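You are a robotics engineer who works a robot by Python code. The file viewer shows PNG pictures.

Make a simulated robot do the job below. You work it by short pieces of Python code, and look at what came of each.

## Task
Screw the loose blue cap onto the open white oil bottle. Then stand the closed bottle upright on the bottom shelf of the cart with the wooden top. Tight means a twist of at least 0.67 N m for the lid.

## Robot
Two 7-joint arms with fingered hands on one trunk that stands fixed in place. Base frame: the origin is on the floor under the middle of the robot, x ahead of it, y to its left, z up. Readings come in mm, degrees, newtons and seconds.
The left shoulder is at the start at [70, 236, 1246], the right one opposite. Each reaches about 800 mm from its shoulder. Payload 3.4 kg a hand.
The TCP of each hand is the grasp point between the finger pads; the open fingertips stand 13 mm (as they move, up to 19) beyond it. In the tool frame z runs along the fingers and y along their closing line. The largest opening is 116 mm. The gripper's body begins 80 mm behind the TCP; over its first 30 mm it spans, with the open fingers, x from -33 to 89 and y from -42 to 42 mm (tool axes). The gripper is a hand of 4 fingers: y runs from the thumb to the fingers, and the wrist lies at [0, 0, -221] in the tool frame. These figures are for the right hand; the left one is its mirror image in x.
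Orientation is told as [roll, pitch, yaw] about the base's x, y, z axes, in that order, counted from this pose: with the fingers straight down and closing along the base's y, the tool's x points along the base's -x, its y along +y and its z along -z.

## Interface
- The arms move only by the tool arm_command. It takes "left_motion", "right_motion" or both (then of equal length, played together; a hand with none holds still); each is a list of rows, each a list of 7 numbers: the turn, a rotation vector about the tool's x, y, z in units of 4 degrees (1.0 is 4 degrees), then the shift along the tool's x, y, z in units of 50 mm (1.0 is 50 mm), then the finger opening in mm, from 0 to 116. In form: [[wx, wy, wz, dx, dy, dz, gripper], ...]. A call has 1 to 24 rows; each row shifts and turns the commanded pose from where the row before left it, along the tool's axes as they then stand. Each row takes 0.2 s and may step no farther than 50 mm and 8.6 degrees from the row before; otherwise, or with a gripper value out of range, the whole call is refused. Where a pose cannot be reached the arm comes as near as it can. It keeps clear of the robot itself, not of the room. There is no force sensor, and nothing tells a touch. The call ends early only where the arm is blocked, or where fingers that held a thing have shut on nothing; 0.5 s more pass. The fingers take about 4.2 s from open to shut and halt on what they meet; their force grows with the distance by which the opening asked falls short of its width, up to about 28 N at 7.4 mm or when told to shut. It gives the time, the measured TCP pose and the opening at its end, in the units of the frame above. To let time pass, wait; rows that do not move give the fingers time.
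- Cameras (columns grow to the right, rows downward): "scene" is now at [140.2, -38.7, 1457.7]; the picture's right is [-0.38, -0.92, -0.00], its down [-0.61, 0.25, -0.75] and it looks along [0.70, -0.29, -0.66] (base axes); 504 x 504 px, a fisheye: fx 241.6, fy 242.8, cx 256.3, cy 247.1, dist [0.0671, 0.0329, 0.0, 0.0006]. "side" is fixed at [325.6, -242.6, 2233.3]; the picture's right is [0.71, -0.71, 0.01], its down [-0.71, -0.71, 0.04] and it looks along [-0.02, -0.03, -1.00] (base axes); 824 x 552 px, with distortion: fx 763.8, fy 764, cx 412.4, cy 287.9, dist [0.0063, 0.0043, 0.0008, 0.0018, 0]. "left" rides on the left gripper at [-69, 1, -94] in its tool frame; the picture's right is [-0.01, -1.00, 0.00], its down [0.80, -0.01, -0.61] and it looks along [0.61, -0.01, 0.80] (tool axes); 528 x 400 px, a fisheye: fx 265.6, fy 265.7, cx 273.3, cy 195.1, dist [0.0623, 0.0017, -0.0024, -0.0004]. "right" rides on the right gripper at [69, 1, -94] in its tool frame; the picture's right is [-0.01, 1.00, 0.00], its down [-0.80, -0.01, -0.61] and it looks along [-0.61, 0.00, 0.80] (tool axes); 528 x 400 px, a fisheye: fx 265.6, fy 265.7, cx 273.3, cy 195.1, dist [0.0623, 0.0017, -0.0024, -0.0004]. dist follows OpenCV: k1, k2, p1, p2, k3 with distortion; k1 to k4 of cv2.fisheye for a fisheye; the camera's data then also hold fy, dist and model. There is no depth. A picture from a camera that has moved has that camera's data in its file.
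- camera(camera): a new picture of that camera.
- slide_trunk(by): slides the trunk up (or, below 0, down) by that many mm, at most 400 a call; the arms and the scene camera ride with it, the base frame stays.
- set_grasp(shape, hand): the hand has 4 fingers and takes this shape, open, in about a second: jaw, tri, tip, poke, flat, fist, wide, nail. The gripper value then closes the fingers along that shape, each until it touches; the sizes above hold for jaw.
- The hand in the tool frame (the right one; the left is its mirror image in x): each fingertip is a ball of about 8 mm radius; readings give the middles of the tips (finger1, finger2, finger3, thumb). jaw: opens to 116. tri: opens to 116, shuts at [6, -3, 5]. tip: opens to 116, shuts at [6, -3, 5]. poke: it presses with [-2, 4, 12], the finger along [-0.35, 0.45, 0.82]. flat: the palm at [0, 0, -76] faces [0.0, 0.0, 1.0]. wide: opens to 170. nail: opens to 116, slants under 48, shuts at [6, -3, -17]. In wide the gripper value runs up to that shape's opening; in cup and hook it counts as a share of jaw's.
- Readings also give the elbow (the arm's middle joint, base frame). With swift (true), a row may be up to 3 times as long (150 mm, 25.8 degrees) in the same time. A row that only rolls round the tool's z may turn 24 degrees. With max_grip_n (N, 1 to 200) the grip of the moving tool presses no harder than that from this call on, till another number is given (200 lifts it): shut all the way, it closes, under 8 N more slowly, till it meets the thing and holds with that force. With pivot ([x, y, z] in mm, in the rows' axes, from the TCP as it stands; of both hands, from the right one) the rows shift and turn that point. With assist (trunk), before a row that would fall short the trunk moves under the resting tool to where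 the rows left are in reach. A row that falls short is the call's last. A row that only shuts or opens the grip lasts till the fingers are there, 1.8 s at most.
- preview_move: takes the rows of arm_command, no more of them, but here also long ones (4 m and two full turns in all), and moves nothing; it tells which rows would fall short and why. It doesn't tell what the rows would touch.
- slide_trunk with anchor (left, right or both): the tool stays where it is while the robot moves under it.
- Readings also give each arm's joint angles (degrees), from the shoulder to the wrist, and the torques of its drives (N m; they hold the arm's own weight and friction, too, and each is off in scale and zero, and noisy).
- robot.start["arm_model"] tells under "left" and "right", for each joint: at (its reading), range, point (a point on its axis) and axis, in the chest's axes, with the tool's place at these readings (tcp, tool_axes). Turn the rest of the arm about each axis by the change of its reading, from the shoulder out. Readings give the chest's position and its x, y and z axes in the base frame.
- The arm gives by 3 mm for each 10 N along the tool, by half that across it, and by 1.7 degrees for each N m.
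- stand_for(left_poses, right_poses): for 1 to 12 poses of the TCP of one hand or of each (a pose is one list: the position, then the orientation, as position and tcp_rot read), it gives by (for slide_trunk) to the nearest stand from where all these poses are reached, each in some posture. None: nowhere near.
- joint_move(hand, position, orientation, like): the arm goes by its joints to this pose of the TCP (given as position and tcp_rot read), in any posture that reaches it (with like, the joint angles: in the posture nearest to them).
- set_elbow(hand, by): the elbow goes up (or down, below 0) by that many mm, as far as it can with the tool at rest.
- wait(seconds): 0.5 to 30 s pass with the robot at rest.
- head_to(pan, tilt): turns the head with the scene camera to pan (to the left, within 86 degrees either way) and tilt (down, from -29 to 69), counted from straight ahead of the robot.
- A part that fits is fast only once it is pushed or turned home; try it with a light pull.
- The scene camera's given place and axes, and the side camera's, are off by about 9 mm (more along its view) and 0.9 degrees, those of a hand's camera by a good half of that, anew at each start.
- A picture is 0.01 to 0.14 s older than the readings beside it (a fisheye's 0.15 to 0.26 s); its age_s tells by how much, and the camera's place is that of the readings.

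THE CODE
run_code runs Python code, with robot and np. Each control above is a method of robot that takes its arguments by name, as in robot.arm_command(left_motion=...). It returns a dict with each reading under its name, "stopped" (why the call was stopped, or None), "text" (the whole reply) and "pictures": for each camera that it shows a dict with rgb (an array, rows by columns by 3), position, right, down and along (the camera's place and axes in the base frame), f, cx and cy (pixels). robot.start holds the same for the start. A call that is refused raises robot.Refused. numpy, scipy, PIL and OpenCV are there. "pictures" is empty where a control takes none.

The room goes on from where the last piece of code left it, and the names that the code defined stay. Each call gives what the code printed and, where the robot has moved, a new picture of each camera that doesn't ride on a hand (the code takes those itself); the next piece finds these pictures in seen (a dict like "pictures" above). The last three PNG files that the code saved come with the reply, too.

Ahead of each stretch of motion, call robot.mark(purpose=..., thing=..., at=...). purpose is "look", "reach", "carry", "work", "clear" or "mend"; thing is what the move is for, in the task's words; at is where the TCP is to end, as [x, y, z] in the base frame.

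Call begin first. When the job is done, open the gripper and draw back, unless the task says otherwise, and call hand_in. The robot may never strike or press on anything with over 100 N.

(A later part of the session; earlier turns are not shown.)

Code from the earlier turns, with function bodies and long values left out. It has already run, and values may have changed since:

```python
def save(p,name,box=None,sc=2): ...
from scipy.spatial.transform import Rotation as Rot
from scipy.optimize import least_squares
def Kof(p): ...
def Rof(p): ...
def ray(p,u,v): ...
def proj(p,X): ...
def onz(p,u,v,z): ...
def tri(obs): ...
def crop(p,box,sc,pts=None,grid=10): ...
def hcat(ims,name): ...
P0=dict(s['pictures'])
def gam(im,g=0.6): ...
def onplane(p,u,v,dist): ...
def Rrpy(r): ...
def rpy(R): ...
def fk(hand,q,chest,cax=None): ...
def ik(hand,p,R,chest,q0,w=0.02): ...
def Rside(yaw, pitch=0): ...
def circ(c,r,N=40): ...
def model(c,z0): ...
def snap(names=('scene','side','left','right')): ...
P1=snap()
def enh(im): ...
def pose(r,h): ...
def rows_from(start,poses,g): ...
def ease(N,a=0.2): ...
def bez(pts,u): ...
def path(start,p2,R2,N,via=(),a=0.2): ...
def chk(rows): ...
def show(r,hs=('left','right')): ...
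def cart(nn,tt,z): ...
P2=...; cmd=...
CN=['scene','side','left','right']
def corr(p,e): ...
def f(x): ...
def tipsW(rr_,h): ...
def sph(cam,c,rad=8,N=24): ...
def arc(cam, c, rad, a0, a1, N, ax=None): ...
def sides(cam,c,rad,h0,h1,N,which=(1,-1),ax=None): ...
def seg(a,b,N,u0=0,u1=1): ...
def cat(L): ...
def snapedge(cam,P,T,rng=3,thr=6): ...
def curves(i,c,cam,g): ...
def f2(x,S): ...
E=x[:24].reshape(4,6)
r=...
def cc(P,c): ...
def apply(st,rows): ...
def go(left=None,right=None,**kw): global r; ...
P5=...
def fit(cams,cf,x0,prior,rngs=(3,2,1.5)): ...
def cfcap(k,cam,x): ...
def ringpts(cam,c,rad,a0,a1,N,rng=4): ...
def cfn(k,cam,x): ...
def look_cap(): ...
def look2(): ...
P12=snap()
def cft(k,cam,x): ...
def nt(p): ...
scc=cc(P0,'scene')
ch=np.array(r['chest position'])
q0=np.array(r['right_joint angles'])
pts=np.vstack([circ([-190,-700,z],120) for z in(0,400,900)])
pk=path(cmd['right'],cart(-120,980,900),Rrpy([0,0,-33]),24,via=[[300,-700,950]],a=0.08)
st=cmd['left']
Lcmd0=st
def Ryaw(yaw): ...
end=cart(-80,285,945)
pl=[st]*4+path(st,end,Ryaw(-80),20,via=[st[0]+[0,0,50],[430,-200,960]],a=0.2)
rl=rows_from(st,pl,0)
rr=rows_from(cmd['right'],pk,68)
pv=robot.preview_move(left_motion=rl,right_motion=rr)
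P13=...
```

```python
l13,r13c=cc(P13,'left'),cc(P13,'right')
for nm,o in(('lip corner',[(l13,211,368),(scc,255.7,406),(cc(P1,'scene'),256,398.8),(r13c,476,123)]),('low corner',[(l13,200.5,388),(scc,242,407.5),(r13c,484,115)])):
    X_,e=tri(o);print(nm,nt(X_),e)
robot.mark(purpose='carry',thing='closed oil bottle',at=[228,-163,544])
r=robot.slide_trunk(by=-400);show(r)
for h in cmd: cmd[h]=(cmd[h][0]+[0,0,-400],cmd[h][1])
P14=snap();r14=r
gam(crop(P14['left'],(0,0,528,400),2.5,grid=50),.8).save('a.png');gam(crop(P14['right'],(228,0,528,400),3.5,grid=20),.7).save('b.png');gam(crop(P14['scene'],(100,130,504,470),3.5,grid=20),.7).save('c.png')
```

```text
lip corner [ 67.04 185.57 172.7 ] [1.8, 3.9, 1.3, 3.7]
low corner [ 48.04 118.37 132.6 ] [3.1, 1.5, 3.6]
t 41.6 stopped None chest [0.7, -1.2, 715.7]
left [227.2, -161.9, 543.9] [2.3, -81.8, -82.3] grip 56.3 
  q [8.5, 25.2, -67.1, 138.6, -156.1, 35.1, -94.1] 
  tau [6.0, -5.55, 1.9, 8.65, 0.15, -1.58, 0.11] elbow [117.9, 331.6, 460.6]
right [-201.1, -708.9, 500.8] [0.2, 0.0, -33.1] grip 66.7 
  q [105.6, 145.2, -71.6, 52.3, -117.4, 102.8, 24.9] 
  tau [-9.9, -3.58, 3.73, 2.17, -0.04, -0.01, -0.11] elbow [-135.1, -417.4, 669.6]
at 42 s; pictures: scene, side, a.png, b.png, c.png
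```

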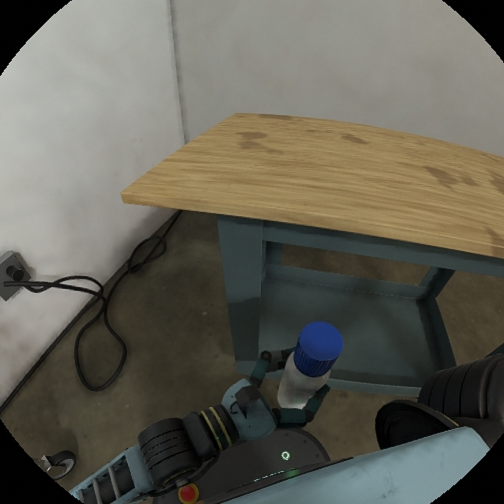

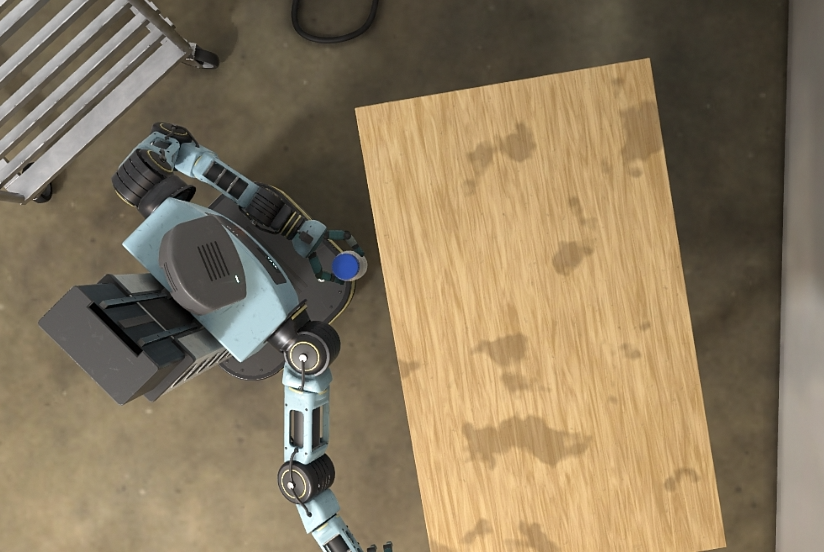

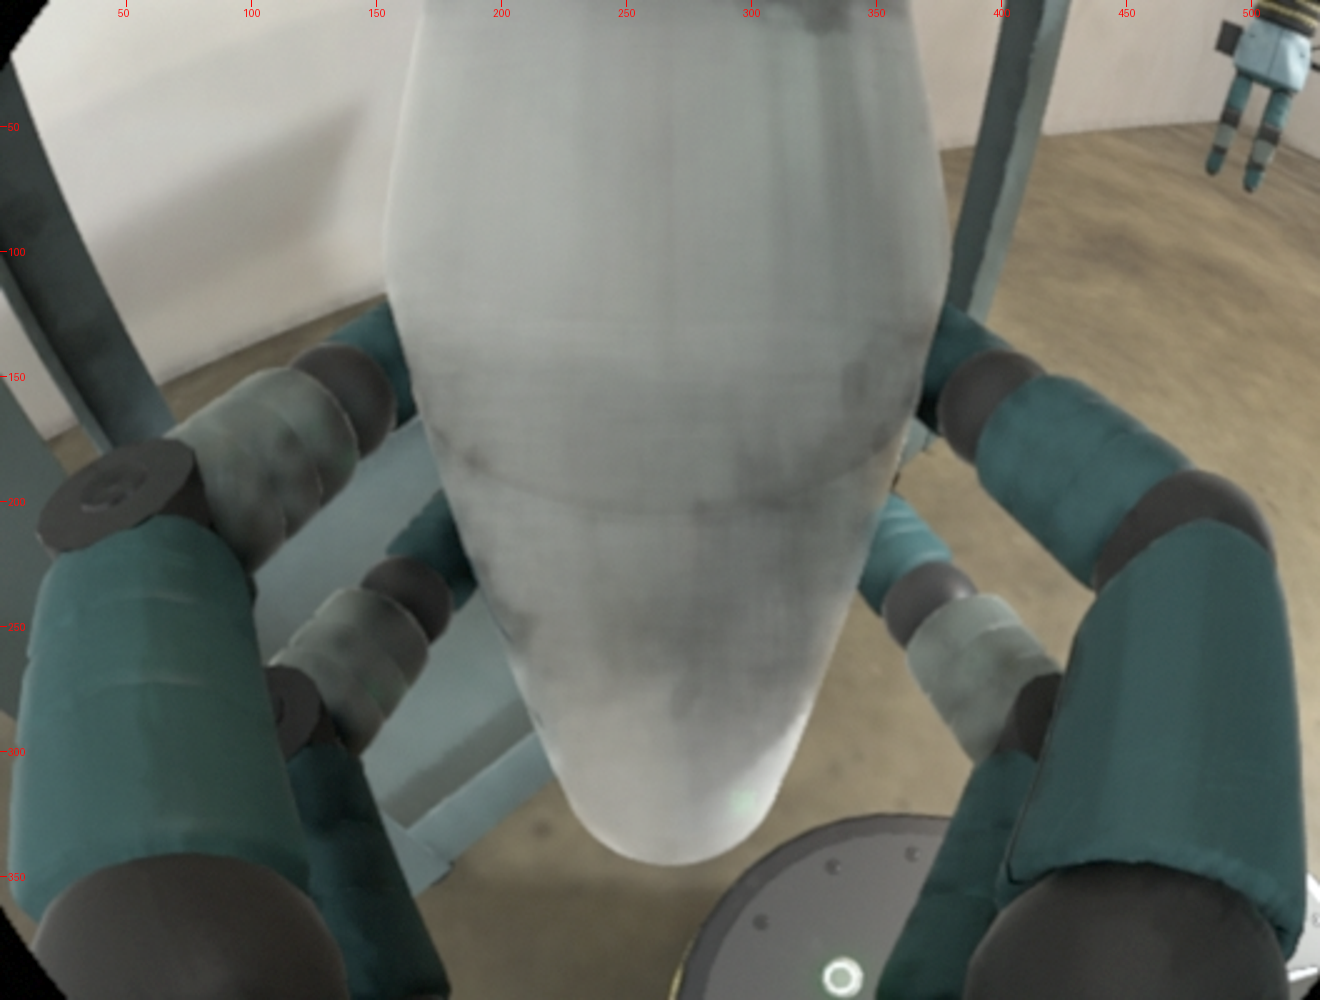

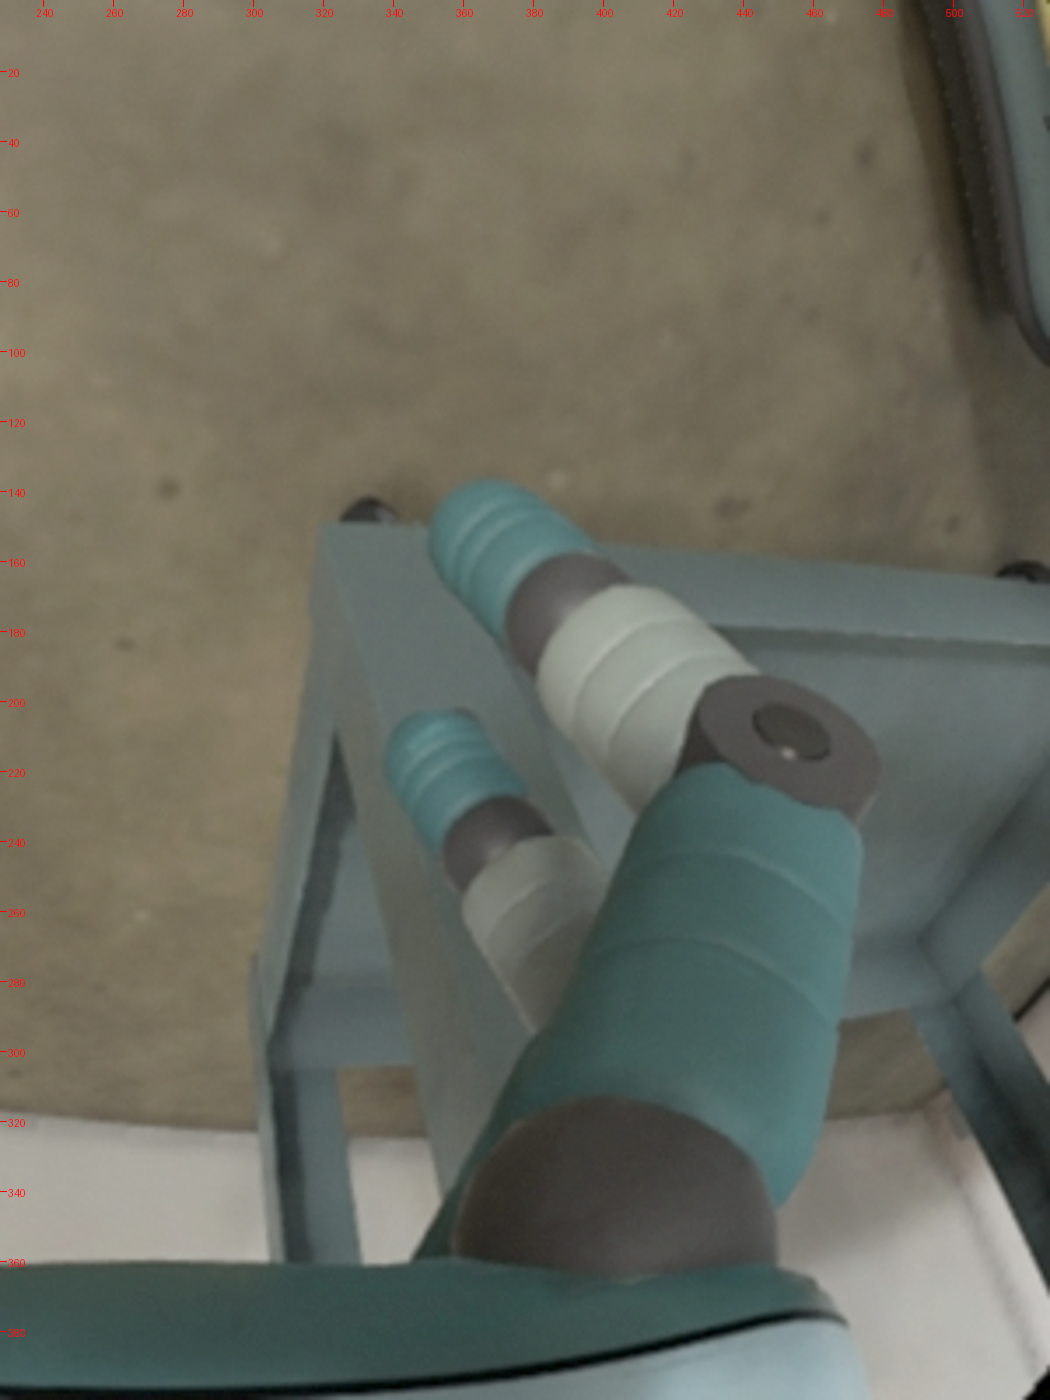

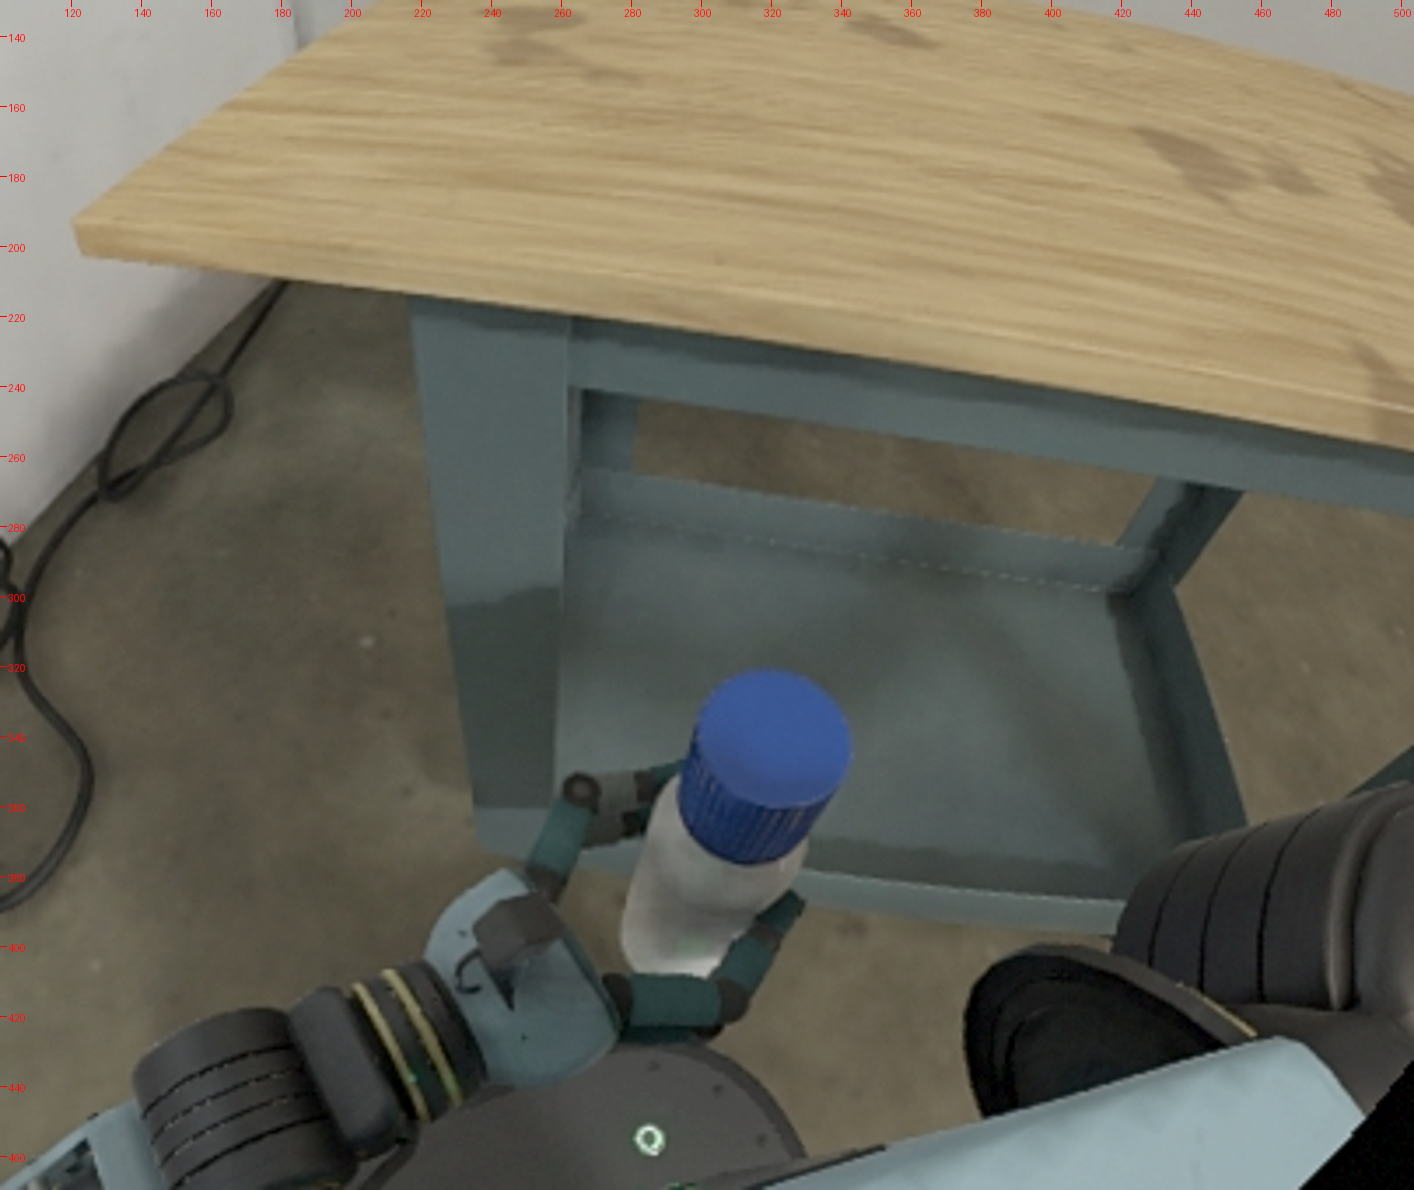

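```python
s14,l14,r14c=cc(P14,'scene'),cc(P14,'left'),cc(P14,'right')
def avg(name,k=6):
    ps=[robot.camera(camera=name)['pictures'][name] for i in range(k)];p=dict(ps[0]);p['rgb']=np.mean([np.array(q['rgb'],float) for q in ps],0);return corr(p,E[CN.index(name)])
s14,r14c=avg('scene'),avg('right')
enh(crop(s14,(225,230,475,410),7)).save('a.png')
hcat([enh(crop(r14c,(420,150,528,330),6)),enh(crop(r14c,(285,135,360,330),6))],'b.png')
enh(crop(r13c,(285,85,528,225),7)).save('c.png')
```

```text
at 42 s; pictures: a.png, b.png, c.png
```

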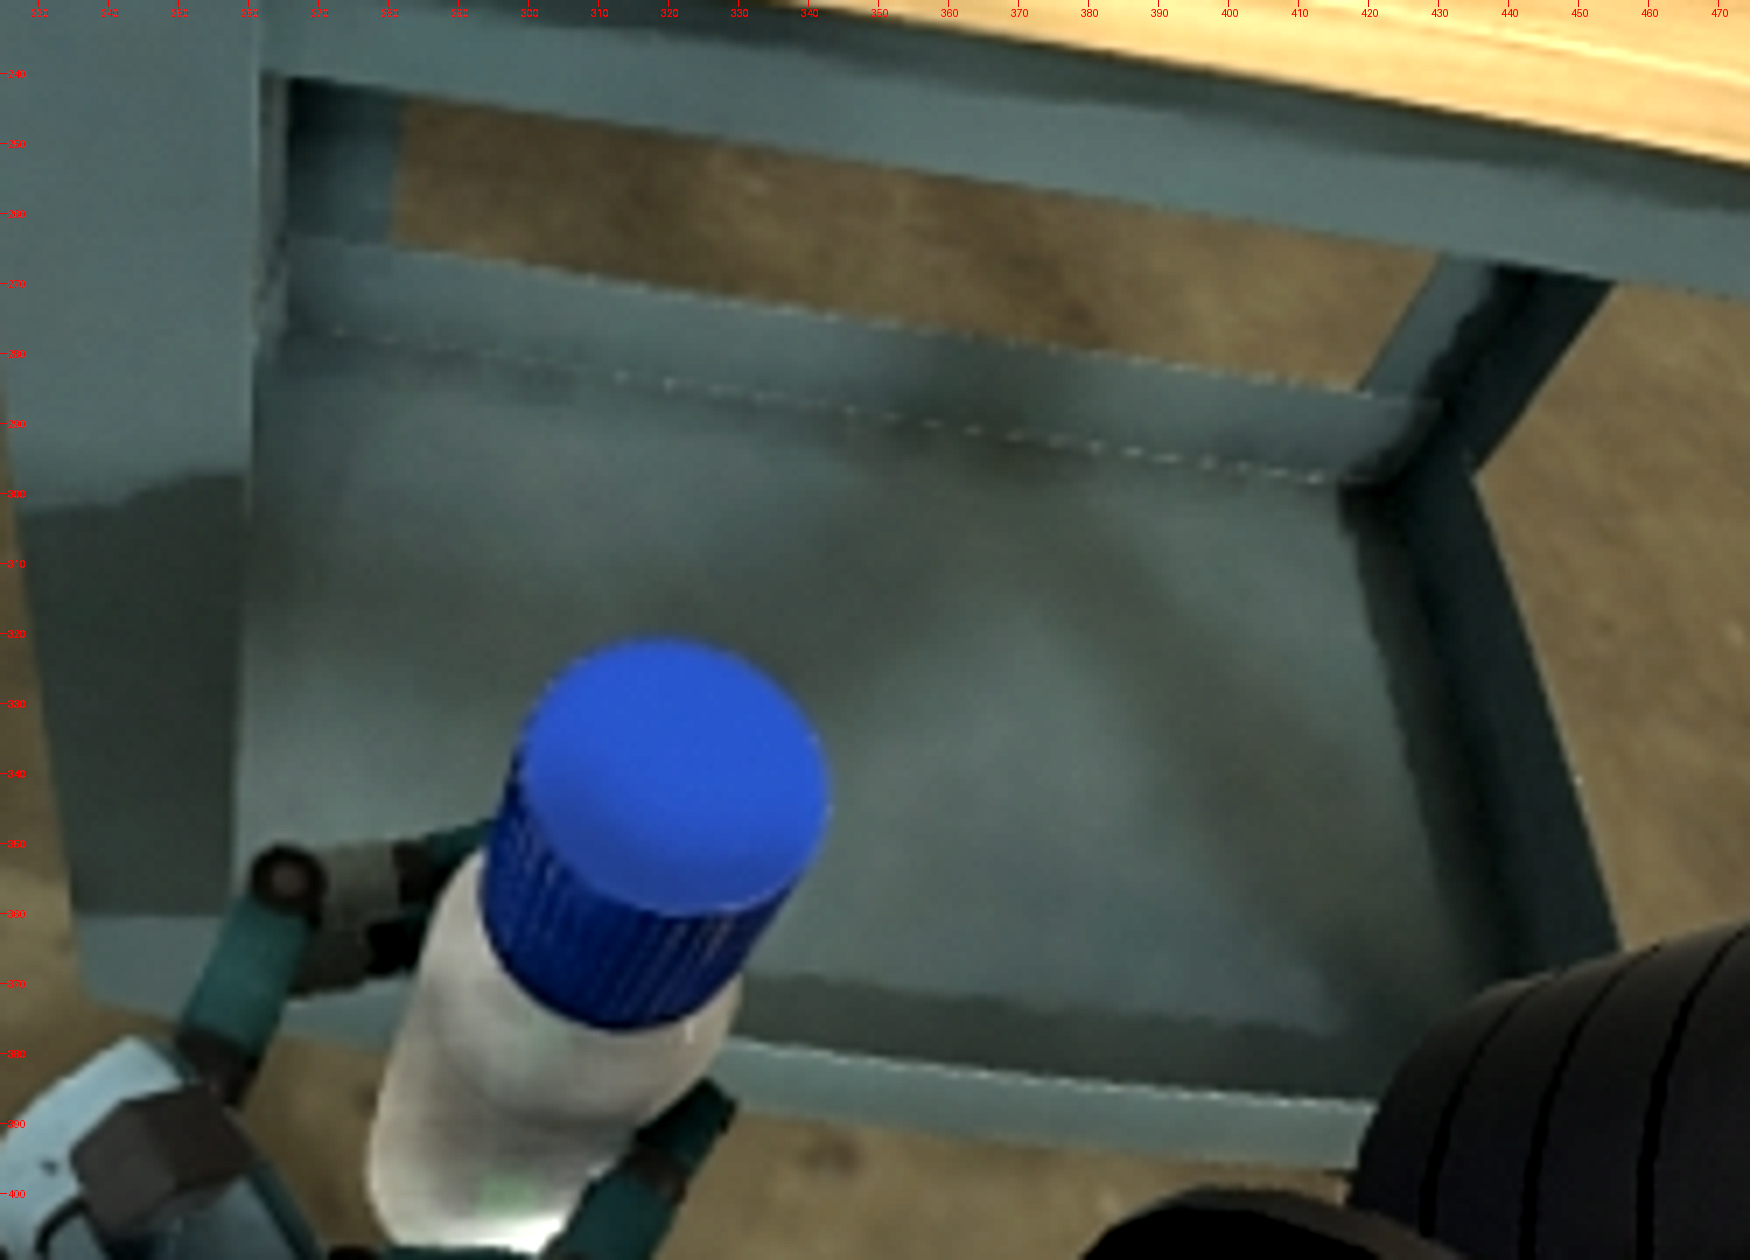

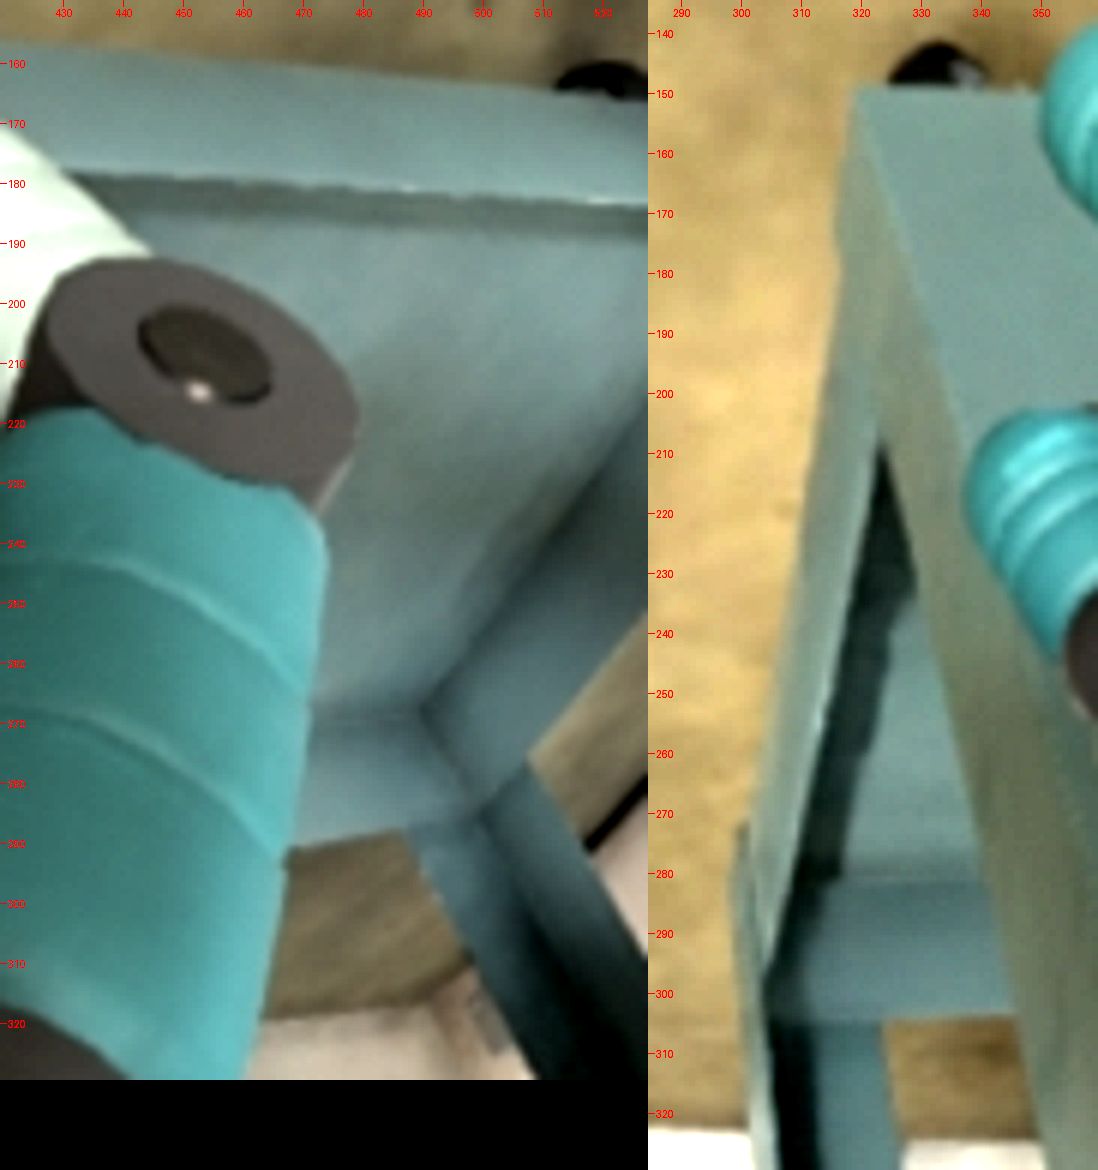

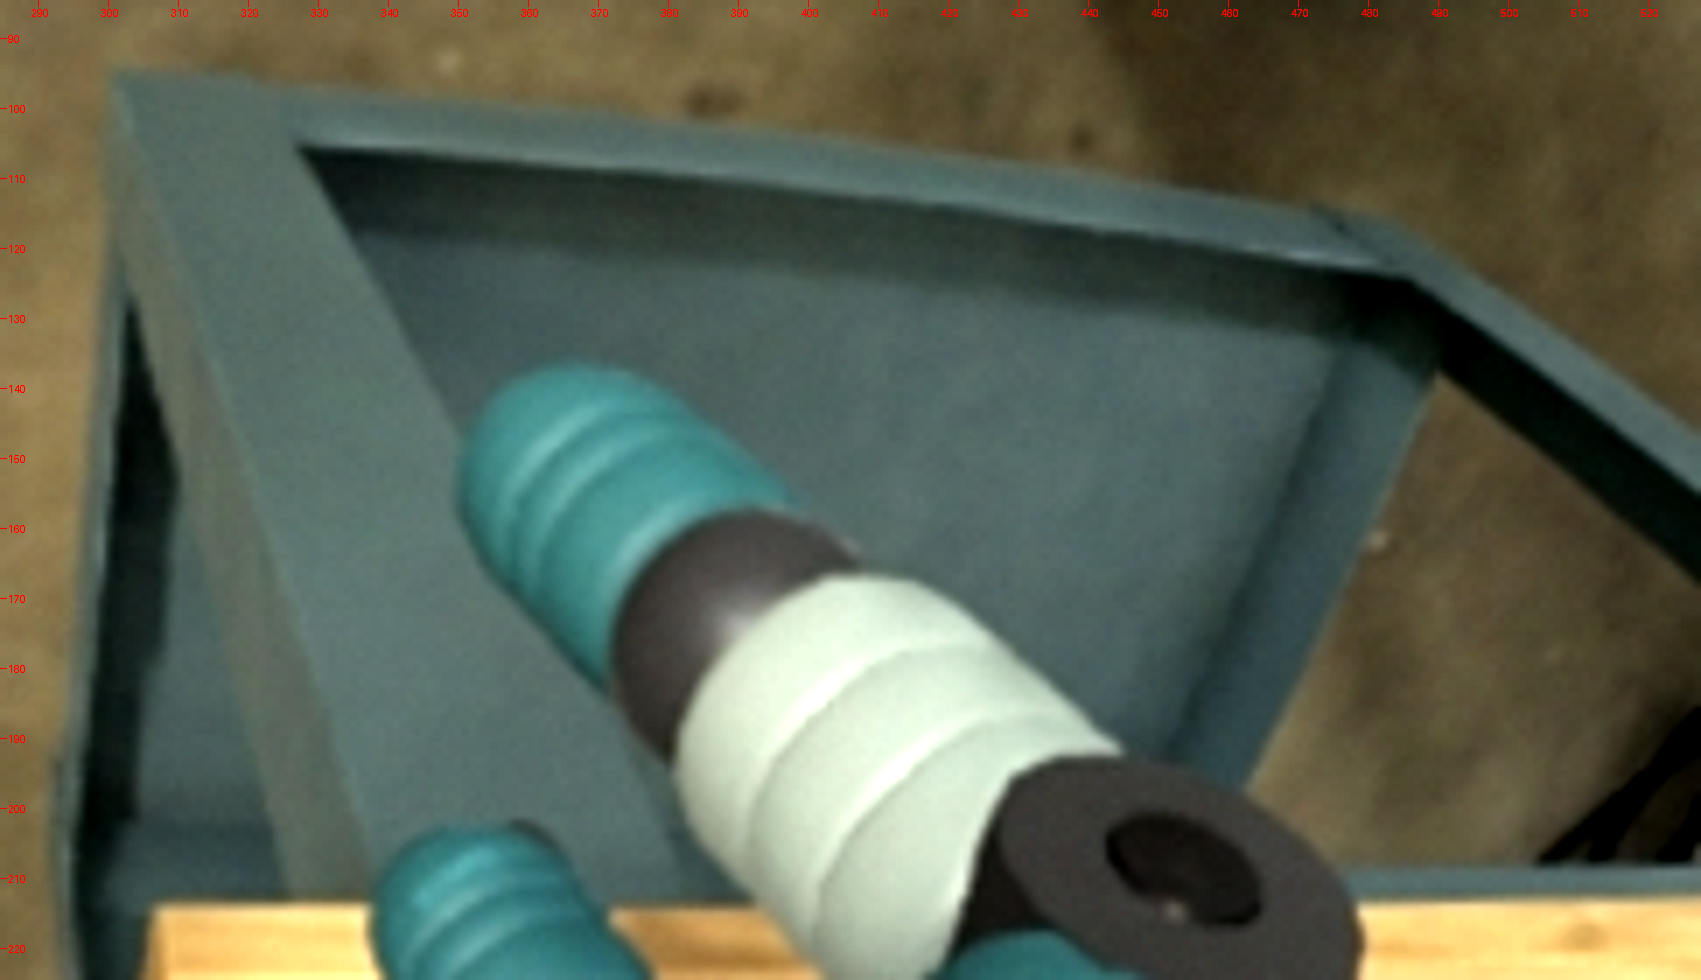

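```python
s1c=cc(P1,'scene')
keys=['n0','n1','t0','t1','zb','zl','zf','tp','za','dyaw'];x0=np.array([50,505,120,820,120,200,130,187,690,0.])
def lines(x):
    n0,n1,t0,t1,zb,zl,zf,tp,za,dy=x
    return {'fl':((n0+4,t0,zl),(n0+4,t1,zl)),'fb':((n0,t0,zb),(n0,t1,zb)),'bl':((n1,t0,zl),(n1,t1,zl)),'bf':((n1-4,t0,zf),(n1-4,t1,zf)),
    'rl':((n0,t1,zl),(n1,t1,zl)),'rli':((n0,t1-4,zl),(n1,t1-4,zl)),'ll':((n0,t0,zl),(n1,t0,zl)),'lf':((n0,t0+4,zf),(n1,t0+4,zf)),'rb':((n0,t1,zb),(n1,t1,zb)),
    'post':((n0,tp,zl),(n0,tp,700)),'pc':((n0-3,t0-3,zl),(n0-3,t0-3,700)),'ap':((n0,t0,za),(n0,t1,za))}
obs={'fl':[(s14,332,378.3),(s14,380,383.8),(s14,419,387),(r14c,432,178.2),(r14c,487,181.3),(r14c,524,183.6),(r13c,330,105.3),(r13c,410,113),(r13c,475,123),(l14,165,331),(l14,210,294.5),(l13,212,367.5),(s1c,257,399)],
'fb':[(s14,335,388.5),(s14,410,396),(s14,270,376.5),(r14c,430,157.3),(r14c,505,163.5),(r13c,340,96.8),(r13c,440,109.5),(l14,185,342),(l14,220,311.5)],
'bl':[(s14,282,264.6),(s14,350,275.8),(s14,417,285.3),(r14c,470,290.3),(r14c,486,287.5),(r14c,325,304.3),(r14c,344,303.7)],
'bf':[(s14,320,284.2),(s14,358,290),(s14,412,298),(s14,280,278),(r14c,480,269.5),(r14c,489,268.3),(r14c,330,281),(r13c,312,202.5)],
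'rl':[(s14,436,301),(s14,447,332),(s14,455.5,363)],'rli':[(r14c,322.5,210),(r14c,313.5,255),(r14c,305.5,293),(r13c,302,130),(r13c,297,190)],
'll':[(r14c,508,275.5),(r14c,526,252),(r13c,489,140),(r13c,464,195)],'lf':[(r14c,490,268.3),(r14c,515,235),(r13c,474,143),(r13c,454,188)],
'rb':[(r14c,313.5,200),(r14c,303,262)],
'post':[(s14,261,240),(s14,259.5,315),(s14,257.8,355),(r13c,486,124),(r13c,526,154),(l13,211,368),(l13,155,328),(l14,163,332),(l14,17,172)],
'pc':[(s14,227,303),(s14,235,360),(s14,217,220),(r13c,526,143),(r13c,484,116),(l13,175,380)],
'ap':[(s14,270,240.8),(s14,400,261)]}
def cart2(p,dy):
    Rz=Rot.from_euler('z',dy,degrees=True).as_matrix();c=cart(0,0,0);return c+Rz@(cart(*p)-c)
def fl(x):
    L=lines(x);out=[]
    for k,ol in obs.items():
        a,b=[cart2(p,x[-1]) for p in L[k]]
        for cam,u,v in ol:
            o,d=ray(cam,u,v);N=np.cross(a-o,b-o);N/=np.linalg.norm(N);out.append(N@d*cam['f'])
    return np.array(out)
so=least_squares(fl,x0,loss='soft_l1');print(dict(zip(keys,so.x.round(1))));print(np.sqrt(np.diag(np.linalg.inv(so.jac.T@so.jac)))*.5);print(so.fun.round(1));CM=so.x
# robot base outline
for uv in[(270,398),(285,365),(310,340),(345,326),(378,326)]: print(onz(l14,*uv,240))
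print(tri([(l14,336.5,391),(s14,285,455),(cc(P14,'side'),321.5,277.7),(r13c,487,58)]))
for uv in[(250,181),(285,195),(340,250),(354,280),(345,310),(300,352)]: print('side',onz(cc(P1,'side'),*uv,200))
```

```text
{'n0': np.float64(51.5), 'n1': np.float64(499.6), 't0': np.float64(122.0), 't1': np.float64(874.2), 'zb': np.float64(130.2), 'zl': np.float64(210.6), 'zf': np.float64(135.5), 'tp': np.float64(188.8), 'za': np.float64(698.6), 'dyaw': np.float64(-0.1)}
[0.82 1.68 0.78 0.69 2.09 1.04 1.39 0.52 0.9  0.09]
[ 0.2  0.2  0.3  0.6  0.2  0.1 -0.5 -0.7 -1.   0.9 -0.1 -0.9 -0.4 -0.3 -0.  -1.6  0.3  0.7  0.4 -0.6  0.8 -0.7 -0.4  0.3  0.1 -0.7 -0.6 -0.2 -0.5
  0.2  0.3  0.8  0.3  0.1  0.   1.1 -1.  -1.  -0.5 -1.2  0.4  0.4  0.1  0.5 -0.3 -0.7  0.3 -0.3 -0.5 -0.3 -0.2 -1.2 -0.9 -0.3 -0.  -1.4 -0.3 -0.4
 -0.3  0.   0.7 -2.3  0.5  1.2  0.5  0.2  0.6 -1.7 -0.1 -0.2 -0.2  0.2]
[ 216.58 -102.7   240.  ]
[ 204.85 -148.57  240.  ]
[ 176.25 -187.69  240.  ]
[ 128.53 -213.86  240.  ]
[  79.16 -218.11  240.  ]
(array([ 137.2, -121.9,  252. ]), [0.6, 1.1, 1.5, 0.4])
side [177.8  194.71 200.  ]
side [218.01 103.72 200.  ]
side [ 219.97 -101.93  200.  ]
side [ 190.62 -184.8   200.  ]
side [ 117.4 -225.   200. ]
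side [ -47.15 -220.88  200.  ]
at 42 s; pictures: none, as the robot has not moved
```

```python
post=cart(50,189,0)[:2];st=cmd['left'];ch=np.array(r['chest position'])
for dz in(-110,-140):
  for nn,tt,yaw in[(125,370,-80),(125,390,-82),(125,350,-75),(135,380,-78)]:
    end=cart(nn,tt,255);e2=end-[0,0,dz];Rr=Ryaw(yaw)
    pl=path(st,e2,Rr,20,via=[[*end[:2],545],[*end[:2],545]],a=0.15)
    w=end-Rr[:,2]*221
    q,e=ik('left',end,Rr,ch+[0,0,dz],[40,-15,-67,50,-156,-20,-80])
    print(dz,end,yaw,'wrist',w,'post dist',np.linalg.norm(w[:2]-post).round(),robot.preview_move(left_motion=rows_from(st,pl,0))['text'].split('\n')[0],robot.stand_for(left_poses=[[float(v) for v in (*end,*rpy(Rr))]]).get('by'))
    print('     ',q.round(0),round(e,1),fk('left',q,ch+[0,0,dz])[2][3].round(0))
```

```text
-110 [ 348.99 -349.48  255.  ] -80 wrist [ 311.37 -133.84  285.38] post dist 83.0 left hand would fall short: row 20 (row 20: the arm would meet the robot's body; short by 10.0 mm and 0.0 degrees; the last pose is in reach with the trunk moved by -50.0 mm; with assist the robot looks for a place from which the rows are in reach) -200.0
      [  39.  -16.  -92.   50. -157.  -12.  -72.] 0.0 [226. 133. 406.]
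-110 [ 337.57 -365.9   255.  ] -82 wrist [ 307.49 -149.07  285.38] post dist 84.0 left hand would fall short: row 18, 19, 20 (row 18: the arm would meet the robot's body; short by 21.0 mm and 0.0 degrees; the last pose is in reach with the trunk moved by -50.0 mm; with assist the robot looks for a place from which the rows are in reach) -200.0
      [  40.  -21.  -95.   45. -158.  -15.  -68.] 0.0 [223. 114. 415.]
-110 [ 360.42 -333.07  255.  ] -75 wrist [ 304.14 -121.52  285.38] post dist 94.0 left hand would fall short: row 20 (row 20: the arm would meet the robot's body; short by 10.0 mm and 0.0 degrees; another posture of the arm reaches the last pose; with assist the robot looks for a place from which the rows are in reach) None
      [  32.  -12.  -84.   57. -158.   -7.  -80.] 0.0 [210. 150. 387.]
-110 [ 351.49 -363.4   255.  ] -78 wrist [ 306.36 -149.2   285.38] post dist 85.0 left hand would fall short: row 16, 17, 18, 19, 20 (row 16: the arm would meet the robot's body; short by 19.0 mm and 0.0 degrees; the last pose is in reach with the trunk moved by -100.0 mm; with assist the robot looks for a place from which the rows are in reach) None
      [  37.  -20.  -90.   45. -158.  -12.  -74.] 0.0 [214. 115. 408.]
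-140 [ 348.99 -349.48  255.  ] -80 wrist [ 311.37 -133.84  285.38] post dist 83.0 every row is in reach -200.0
      [  40.  -13.  -90.   59. -154.   -6.  -75.] 0.0 [235. 147. 377.]
-140 [ 337.57 -365.9   255.  ] -82 wrist [ 307.49 -149.07  285.38] post dist 84.0 left hand would fall short: row 19 (row 19: the arm would meet the robot's body; short by 8.0 mm and 0.0 degrees; the last pose is in reach with the trunk moved by -50.0 mm; with assist the robot looks for a place from which the rows are in reach) -200.0
      [  42.  -17.  -93.   55. -154.   -8.  -72.] 0.0 [235. 130. 386.]
-140 [ 360.42 -333.07  255.  ] -75 wrist [ 304.14 -121.52  285.38] post dist 94.0 every row is in reach None
      [  32.  -10.  -81.   65. -158.   -1.  -82.] 0.0 [213. 161. 355.]
-140 [ 351.49 -363.4   255.  ] -78 wrist [ 306.36 -149.2   285.38] post dist 85.0 left hand would fall short: row 17, 18, 19, 20 (row 17: the arm would meet the robot's body; short by 19.0 mm and 0.0 degrees; the last pose is in reach with the trunk moved by -50.0 mm; with assist the robot looks for a place from which the rows are in reach) None
      [  38.  -17.  -87.   55. -155.   -5.  -77.] 0.0 [223. 130. 376.]
at 42 s; pictures: scene, side
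```

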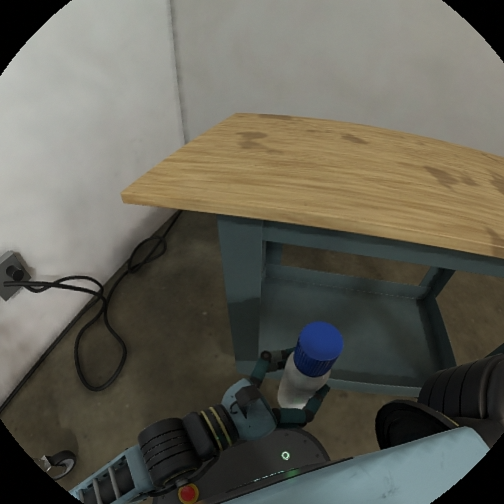

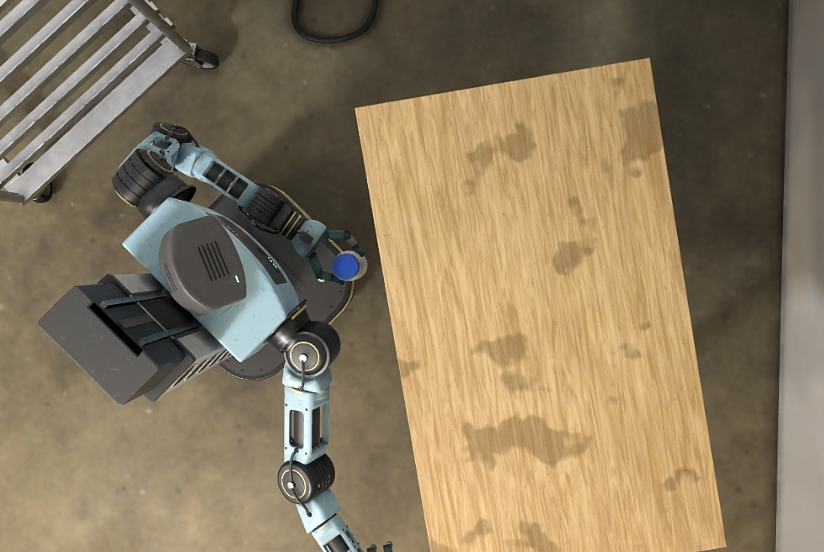

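```python
robot.mark(purpose='carry',thing='closed oil bottle',at=[228,-163,399])
r=robot.slide_trunk(by=-145);show(r)
for h in cmd: cmd[h]=(cmd[h][0]+[0,0,-145],cmd[h][1])
st=cmd['left']
for nn,tt,yaw in[(125,365,-80),(122,368,-81),(120,360,-78),(125,370,-83)]:
    end=cart(nn,tt,290);Rr=Ryaw(yaw)
    pl=path(st,end,Rr,16,via=[[*end[:2],405],[*end[:2],405]],a=0.2);pl+=path(pl[-1],end-[0,0,38],Rr,4,a=0)
    w=end-Rr[:,2]*221
    print(end,yaw,'wrist',w,'post dist',np.linalg.norm(w[:2]-post).round(),robot.preview_move(left_motion=rows_from(st,pl,0))['text'].split('\n')[0])
for p,_ in pl: print(nt(p),np.linalg.norm(p[:2]-post).round())
P15=snap();r15=r
gam(crop(P15['scene'],(100,130,504,500),3,grid=20),.7).save('c.png');gam(crop(P15['left'],(0,0,528,400),2,grid=50),.8).save('a.png');gam(crop(P15['right'],(0,0,528,400),2,grid=50),.8).save('b.png')
```

```text
t 44.0 stopped None chest [0.6, -1.1, 571.0]
left [227.4, -161.8, 399.3] [2.3, -81.8, -82.3] grip 56.3 
  q [8.5, 25.3, -67.1, 138.6, -156.0, 35.1, -94.1] 
  tau [4.26, -5.03, 1.34, 8.27, 0.14, -1.61, 0.01] elbow [117.6, 329.5, 316.7]
right [-200.5, -709.2, 353.8] [0.1, 0.0, -33.1] grip 66.7 
  q [105.5, 145.0, -71.7, 52.0, -117.3, 102.6, 24.8] 
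  tau [-9.74, -3.24, 3.13, 2.38, -0.06, -0.11, -0.06] elbow [-133.9, -414.9, 527.1]
[ 351.85 -345.38  290.  ] -80 wrist [ 314.23 -129.73  320.38] post dist 82.0 every row is in reach
[ 347.67 -346.13  290.  ] -81 wrist [ 313.82 -129.86  320.38] post dist 82.0 every row is in reach
[ 350.6  -338.42  290.  ] -78 wrist [ 305.48 -124.22  320.38] post dist 92.0 every row is in reach
[ 348.99 -349.48  290.  ] -83 wrist [ 322.71 -132.16  320.38] post dist 73.0 every row is in reach
[-66.57 290.57 400.33] 155.0
[-41.25 301.07 400.91] 145.0
[ -7.51 315.06 401.48] 139.0
[ 23.27 327.82 401.48] 141.0
[ 48.87 338.44 400.59] 149.0
[ 69.77 347.1  398.54] 159.0
[ 86.45 354.01 395.1 ] 169.0
[ 99.37 359.38 390.  ] 177.0
[109.03 363.38 382.98] 184.0
[115.89 366.22 373.8 ] 189.0
[120.44 368.11 362.18] 192.0
[123.15 369.23 347.89] 195.0
[124.49 369.79 330.65] 196.0
[124.94 369.97 311.74] 196.0
[125.   370.   297.53] 196.0
[125. 370. 290.] 196.0
[125.  370.  280.5] 196.0
[125. 370. 271.] 196.0
[125.  370.  261.5] 196.0
[125. 370. 252.] 196.0
at 44 s; pictures: scene, side, c.png, a.png, b.png
```

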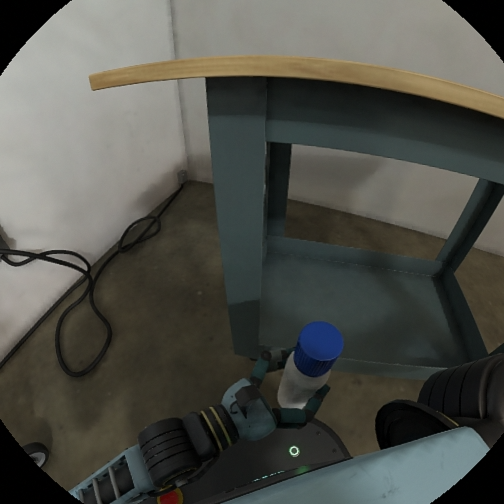

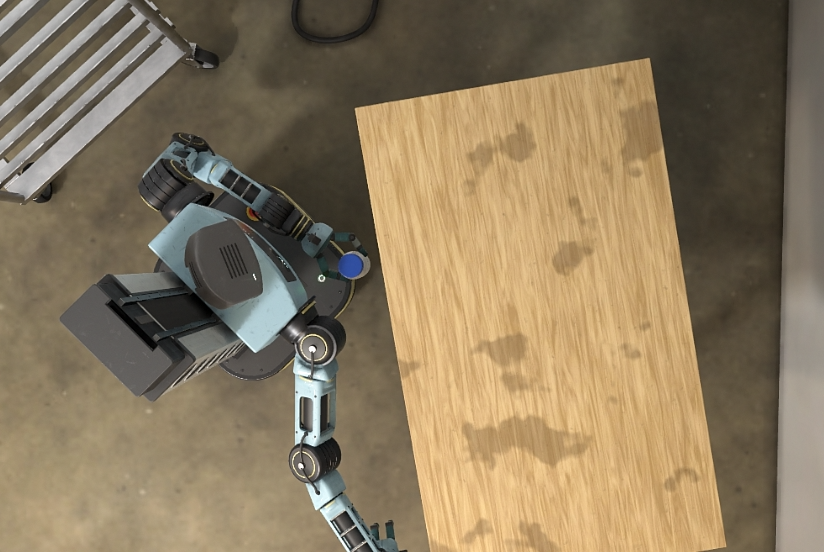

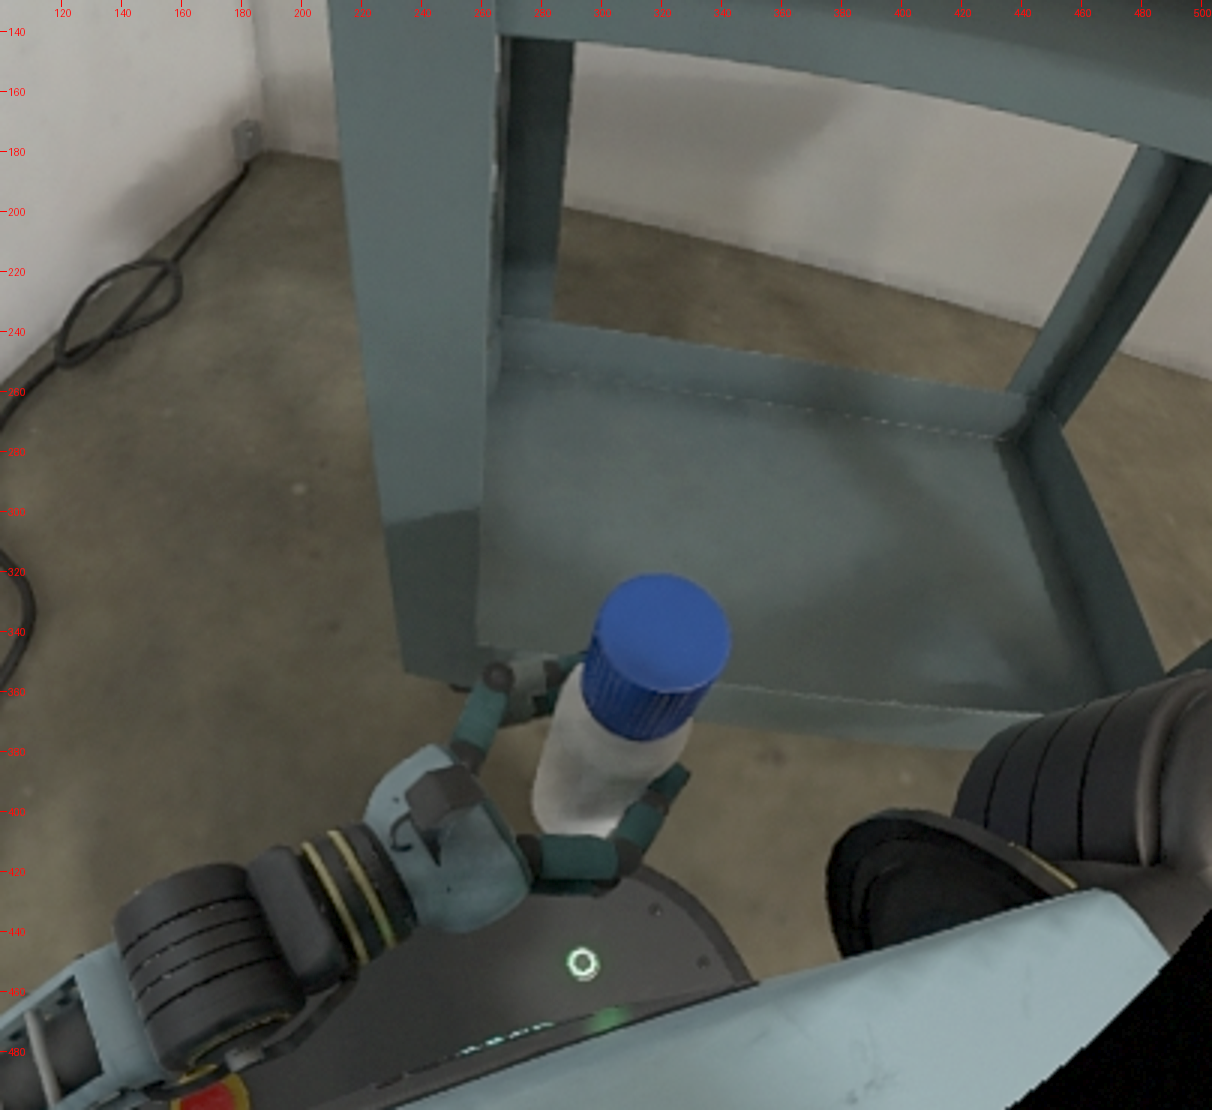

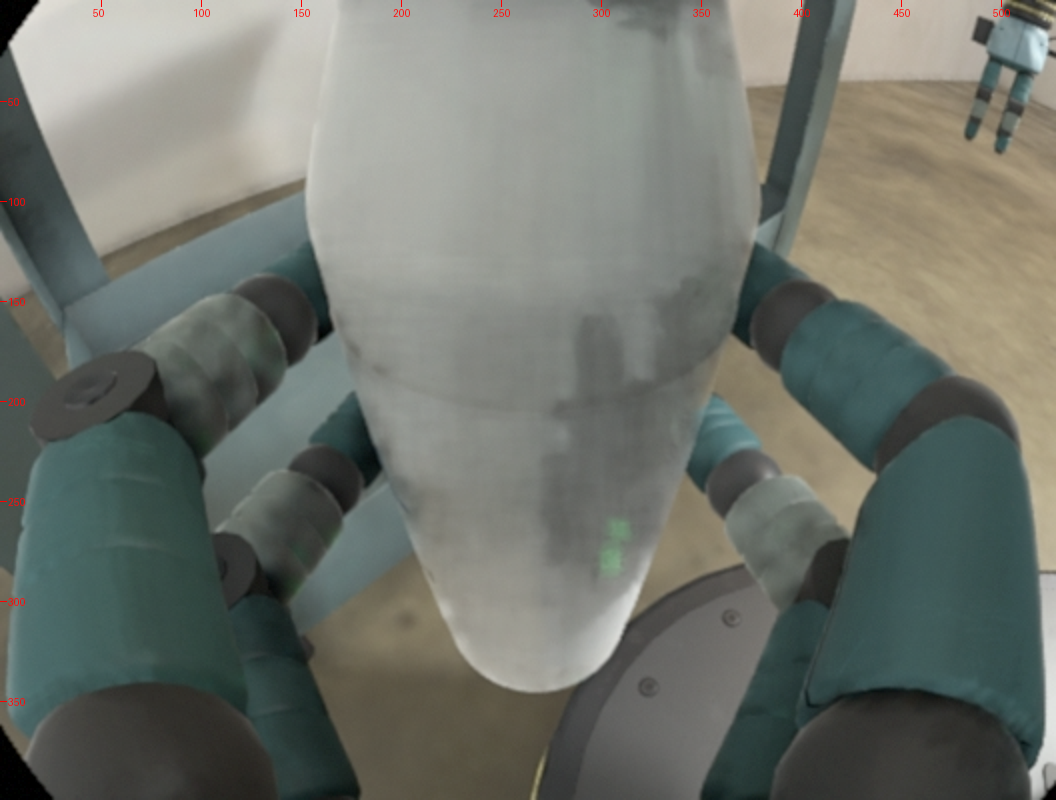

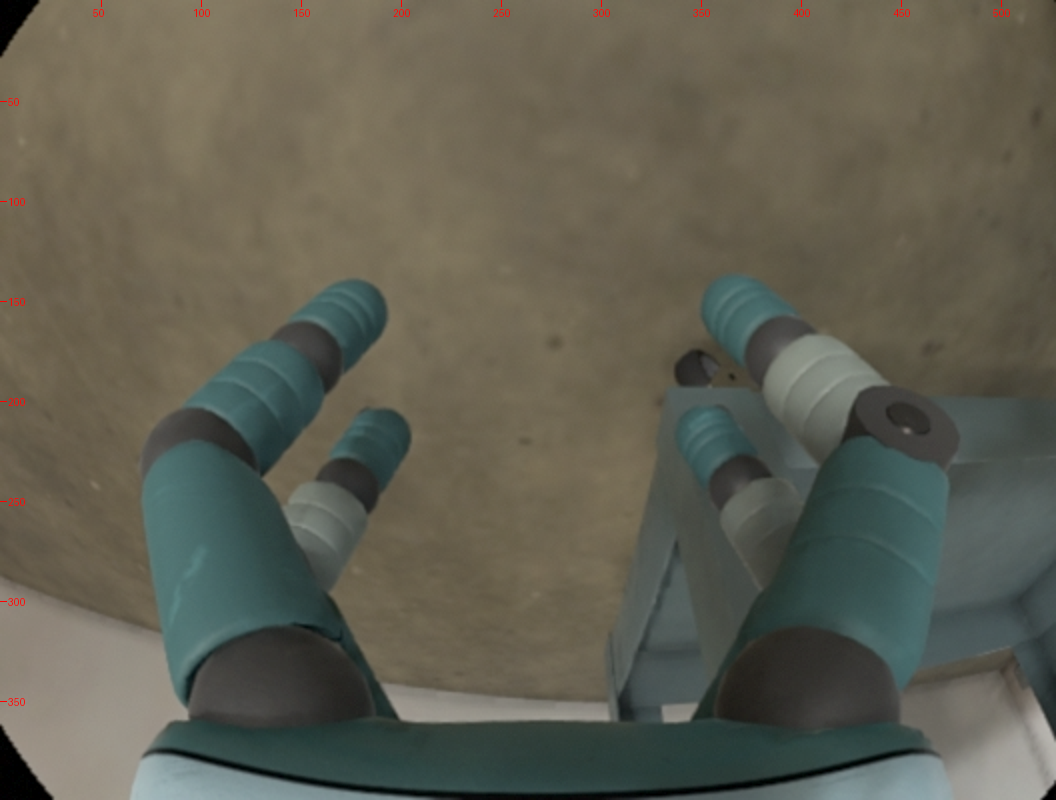

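```python
end=cart(123,363,277);Rr=Ryaw(-79)
pl=path(cmd['left'],end,Rr,18,via=[[*end[:2],405],[*end[:2],405]],a=0.25);rl=rows_from(cmd['left'],pl,0);print(chk(rl))
robot.mark(purpose='carry',thing='closed oil bottle to the bottom shelf',at=[float(v) for v in end])
go(left=rl)
P16=snap();r16=r
gam(crop(P16['scene'],(120,230,420,480),4,grid=20),.7).save('c.png');gam(crop(P16['left'],(0,0,528,400),2,grid=50),.8).save('a.png')
```

```text
(np.float64(0.06777108433736174), np.float64(31.084859010634553))
t 49.1 stopped None chest [-0.6, -0.5, 569.4]
left [350.6, -342.3, 276.4] [0.7, -81.8, -79.6] grip 56.3 
  q [36.6, -9.3, -83.5, 69.5, -131.4, 2.7, -103.2] 
  tau [11.85, -13.44, 3.6, 7.64, 0.17, -1.52, 0.01] elbow [230.7, 165.9, 361.4]
right [-201.3, -707.4, 354.5] [0.1, 0.0, -33.1] grip 66.7 
  q [105.5, 145.1, -71.7, 52.1, -117.3, 102.6, 24.8] 
  tau [-10.15, -3.17, 3.79, 2.39, -0.02, -0.03, -0.09] elbow [-132.3, -414.8, 523.9]
 cmd left [ 351.35 -342.59  277.  ] [ -0.31 -82.1  -78.79]
 cmd right [-200.6  -710.14  355.  ] [  0.   0. -33.]
at 49 s; pictures: scene, side, c.png, a.png
```

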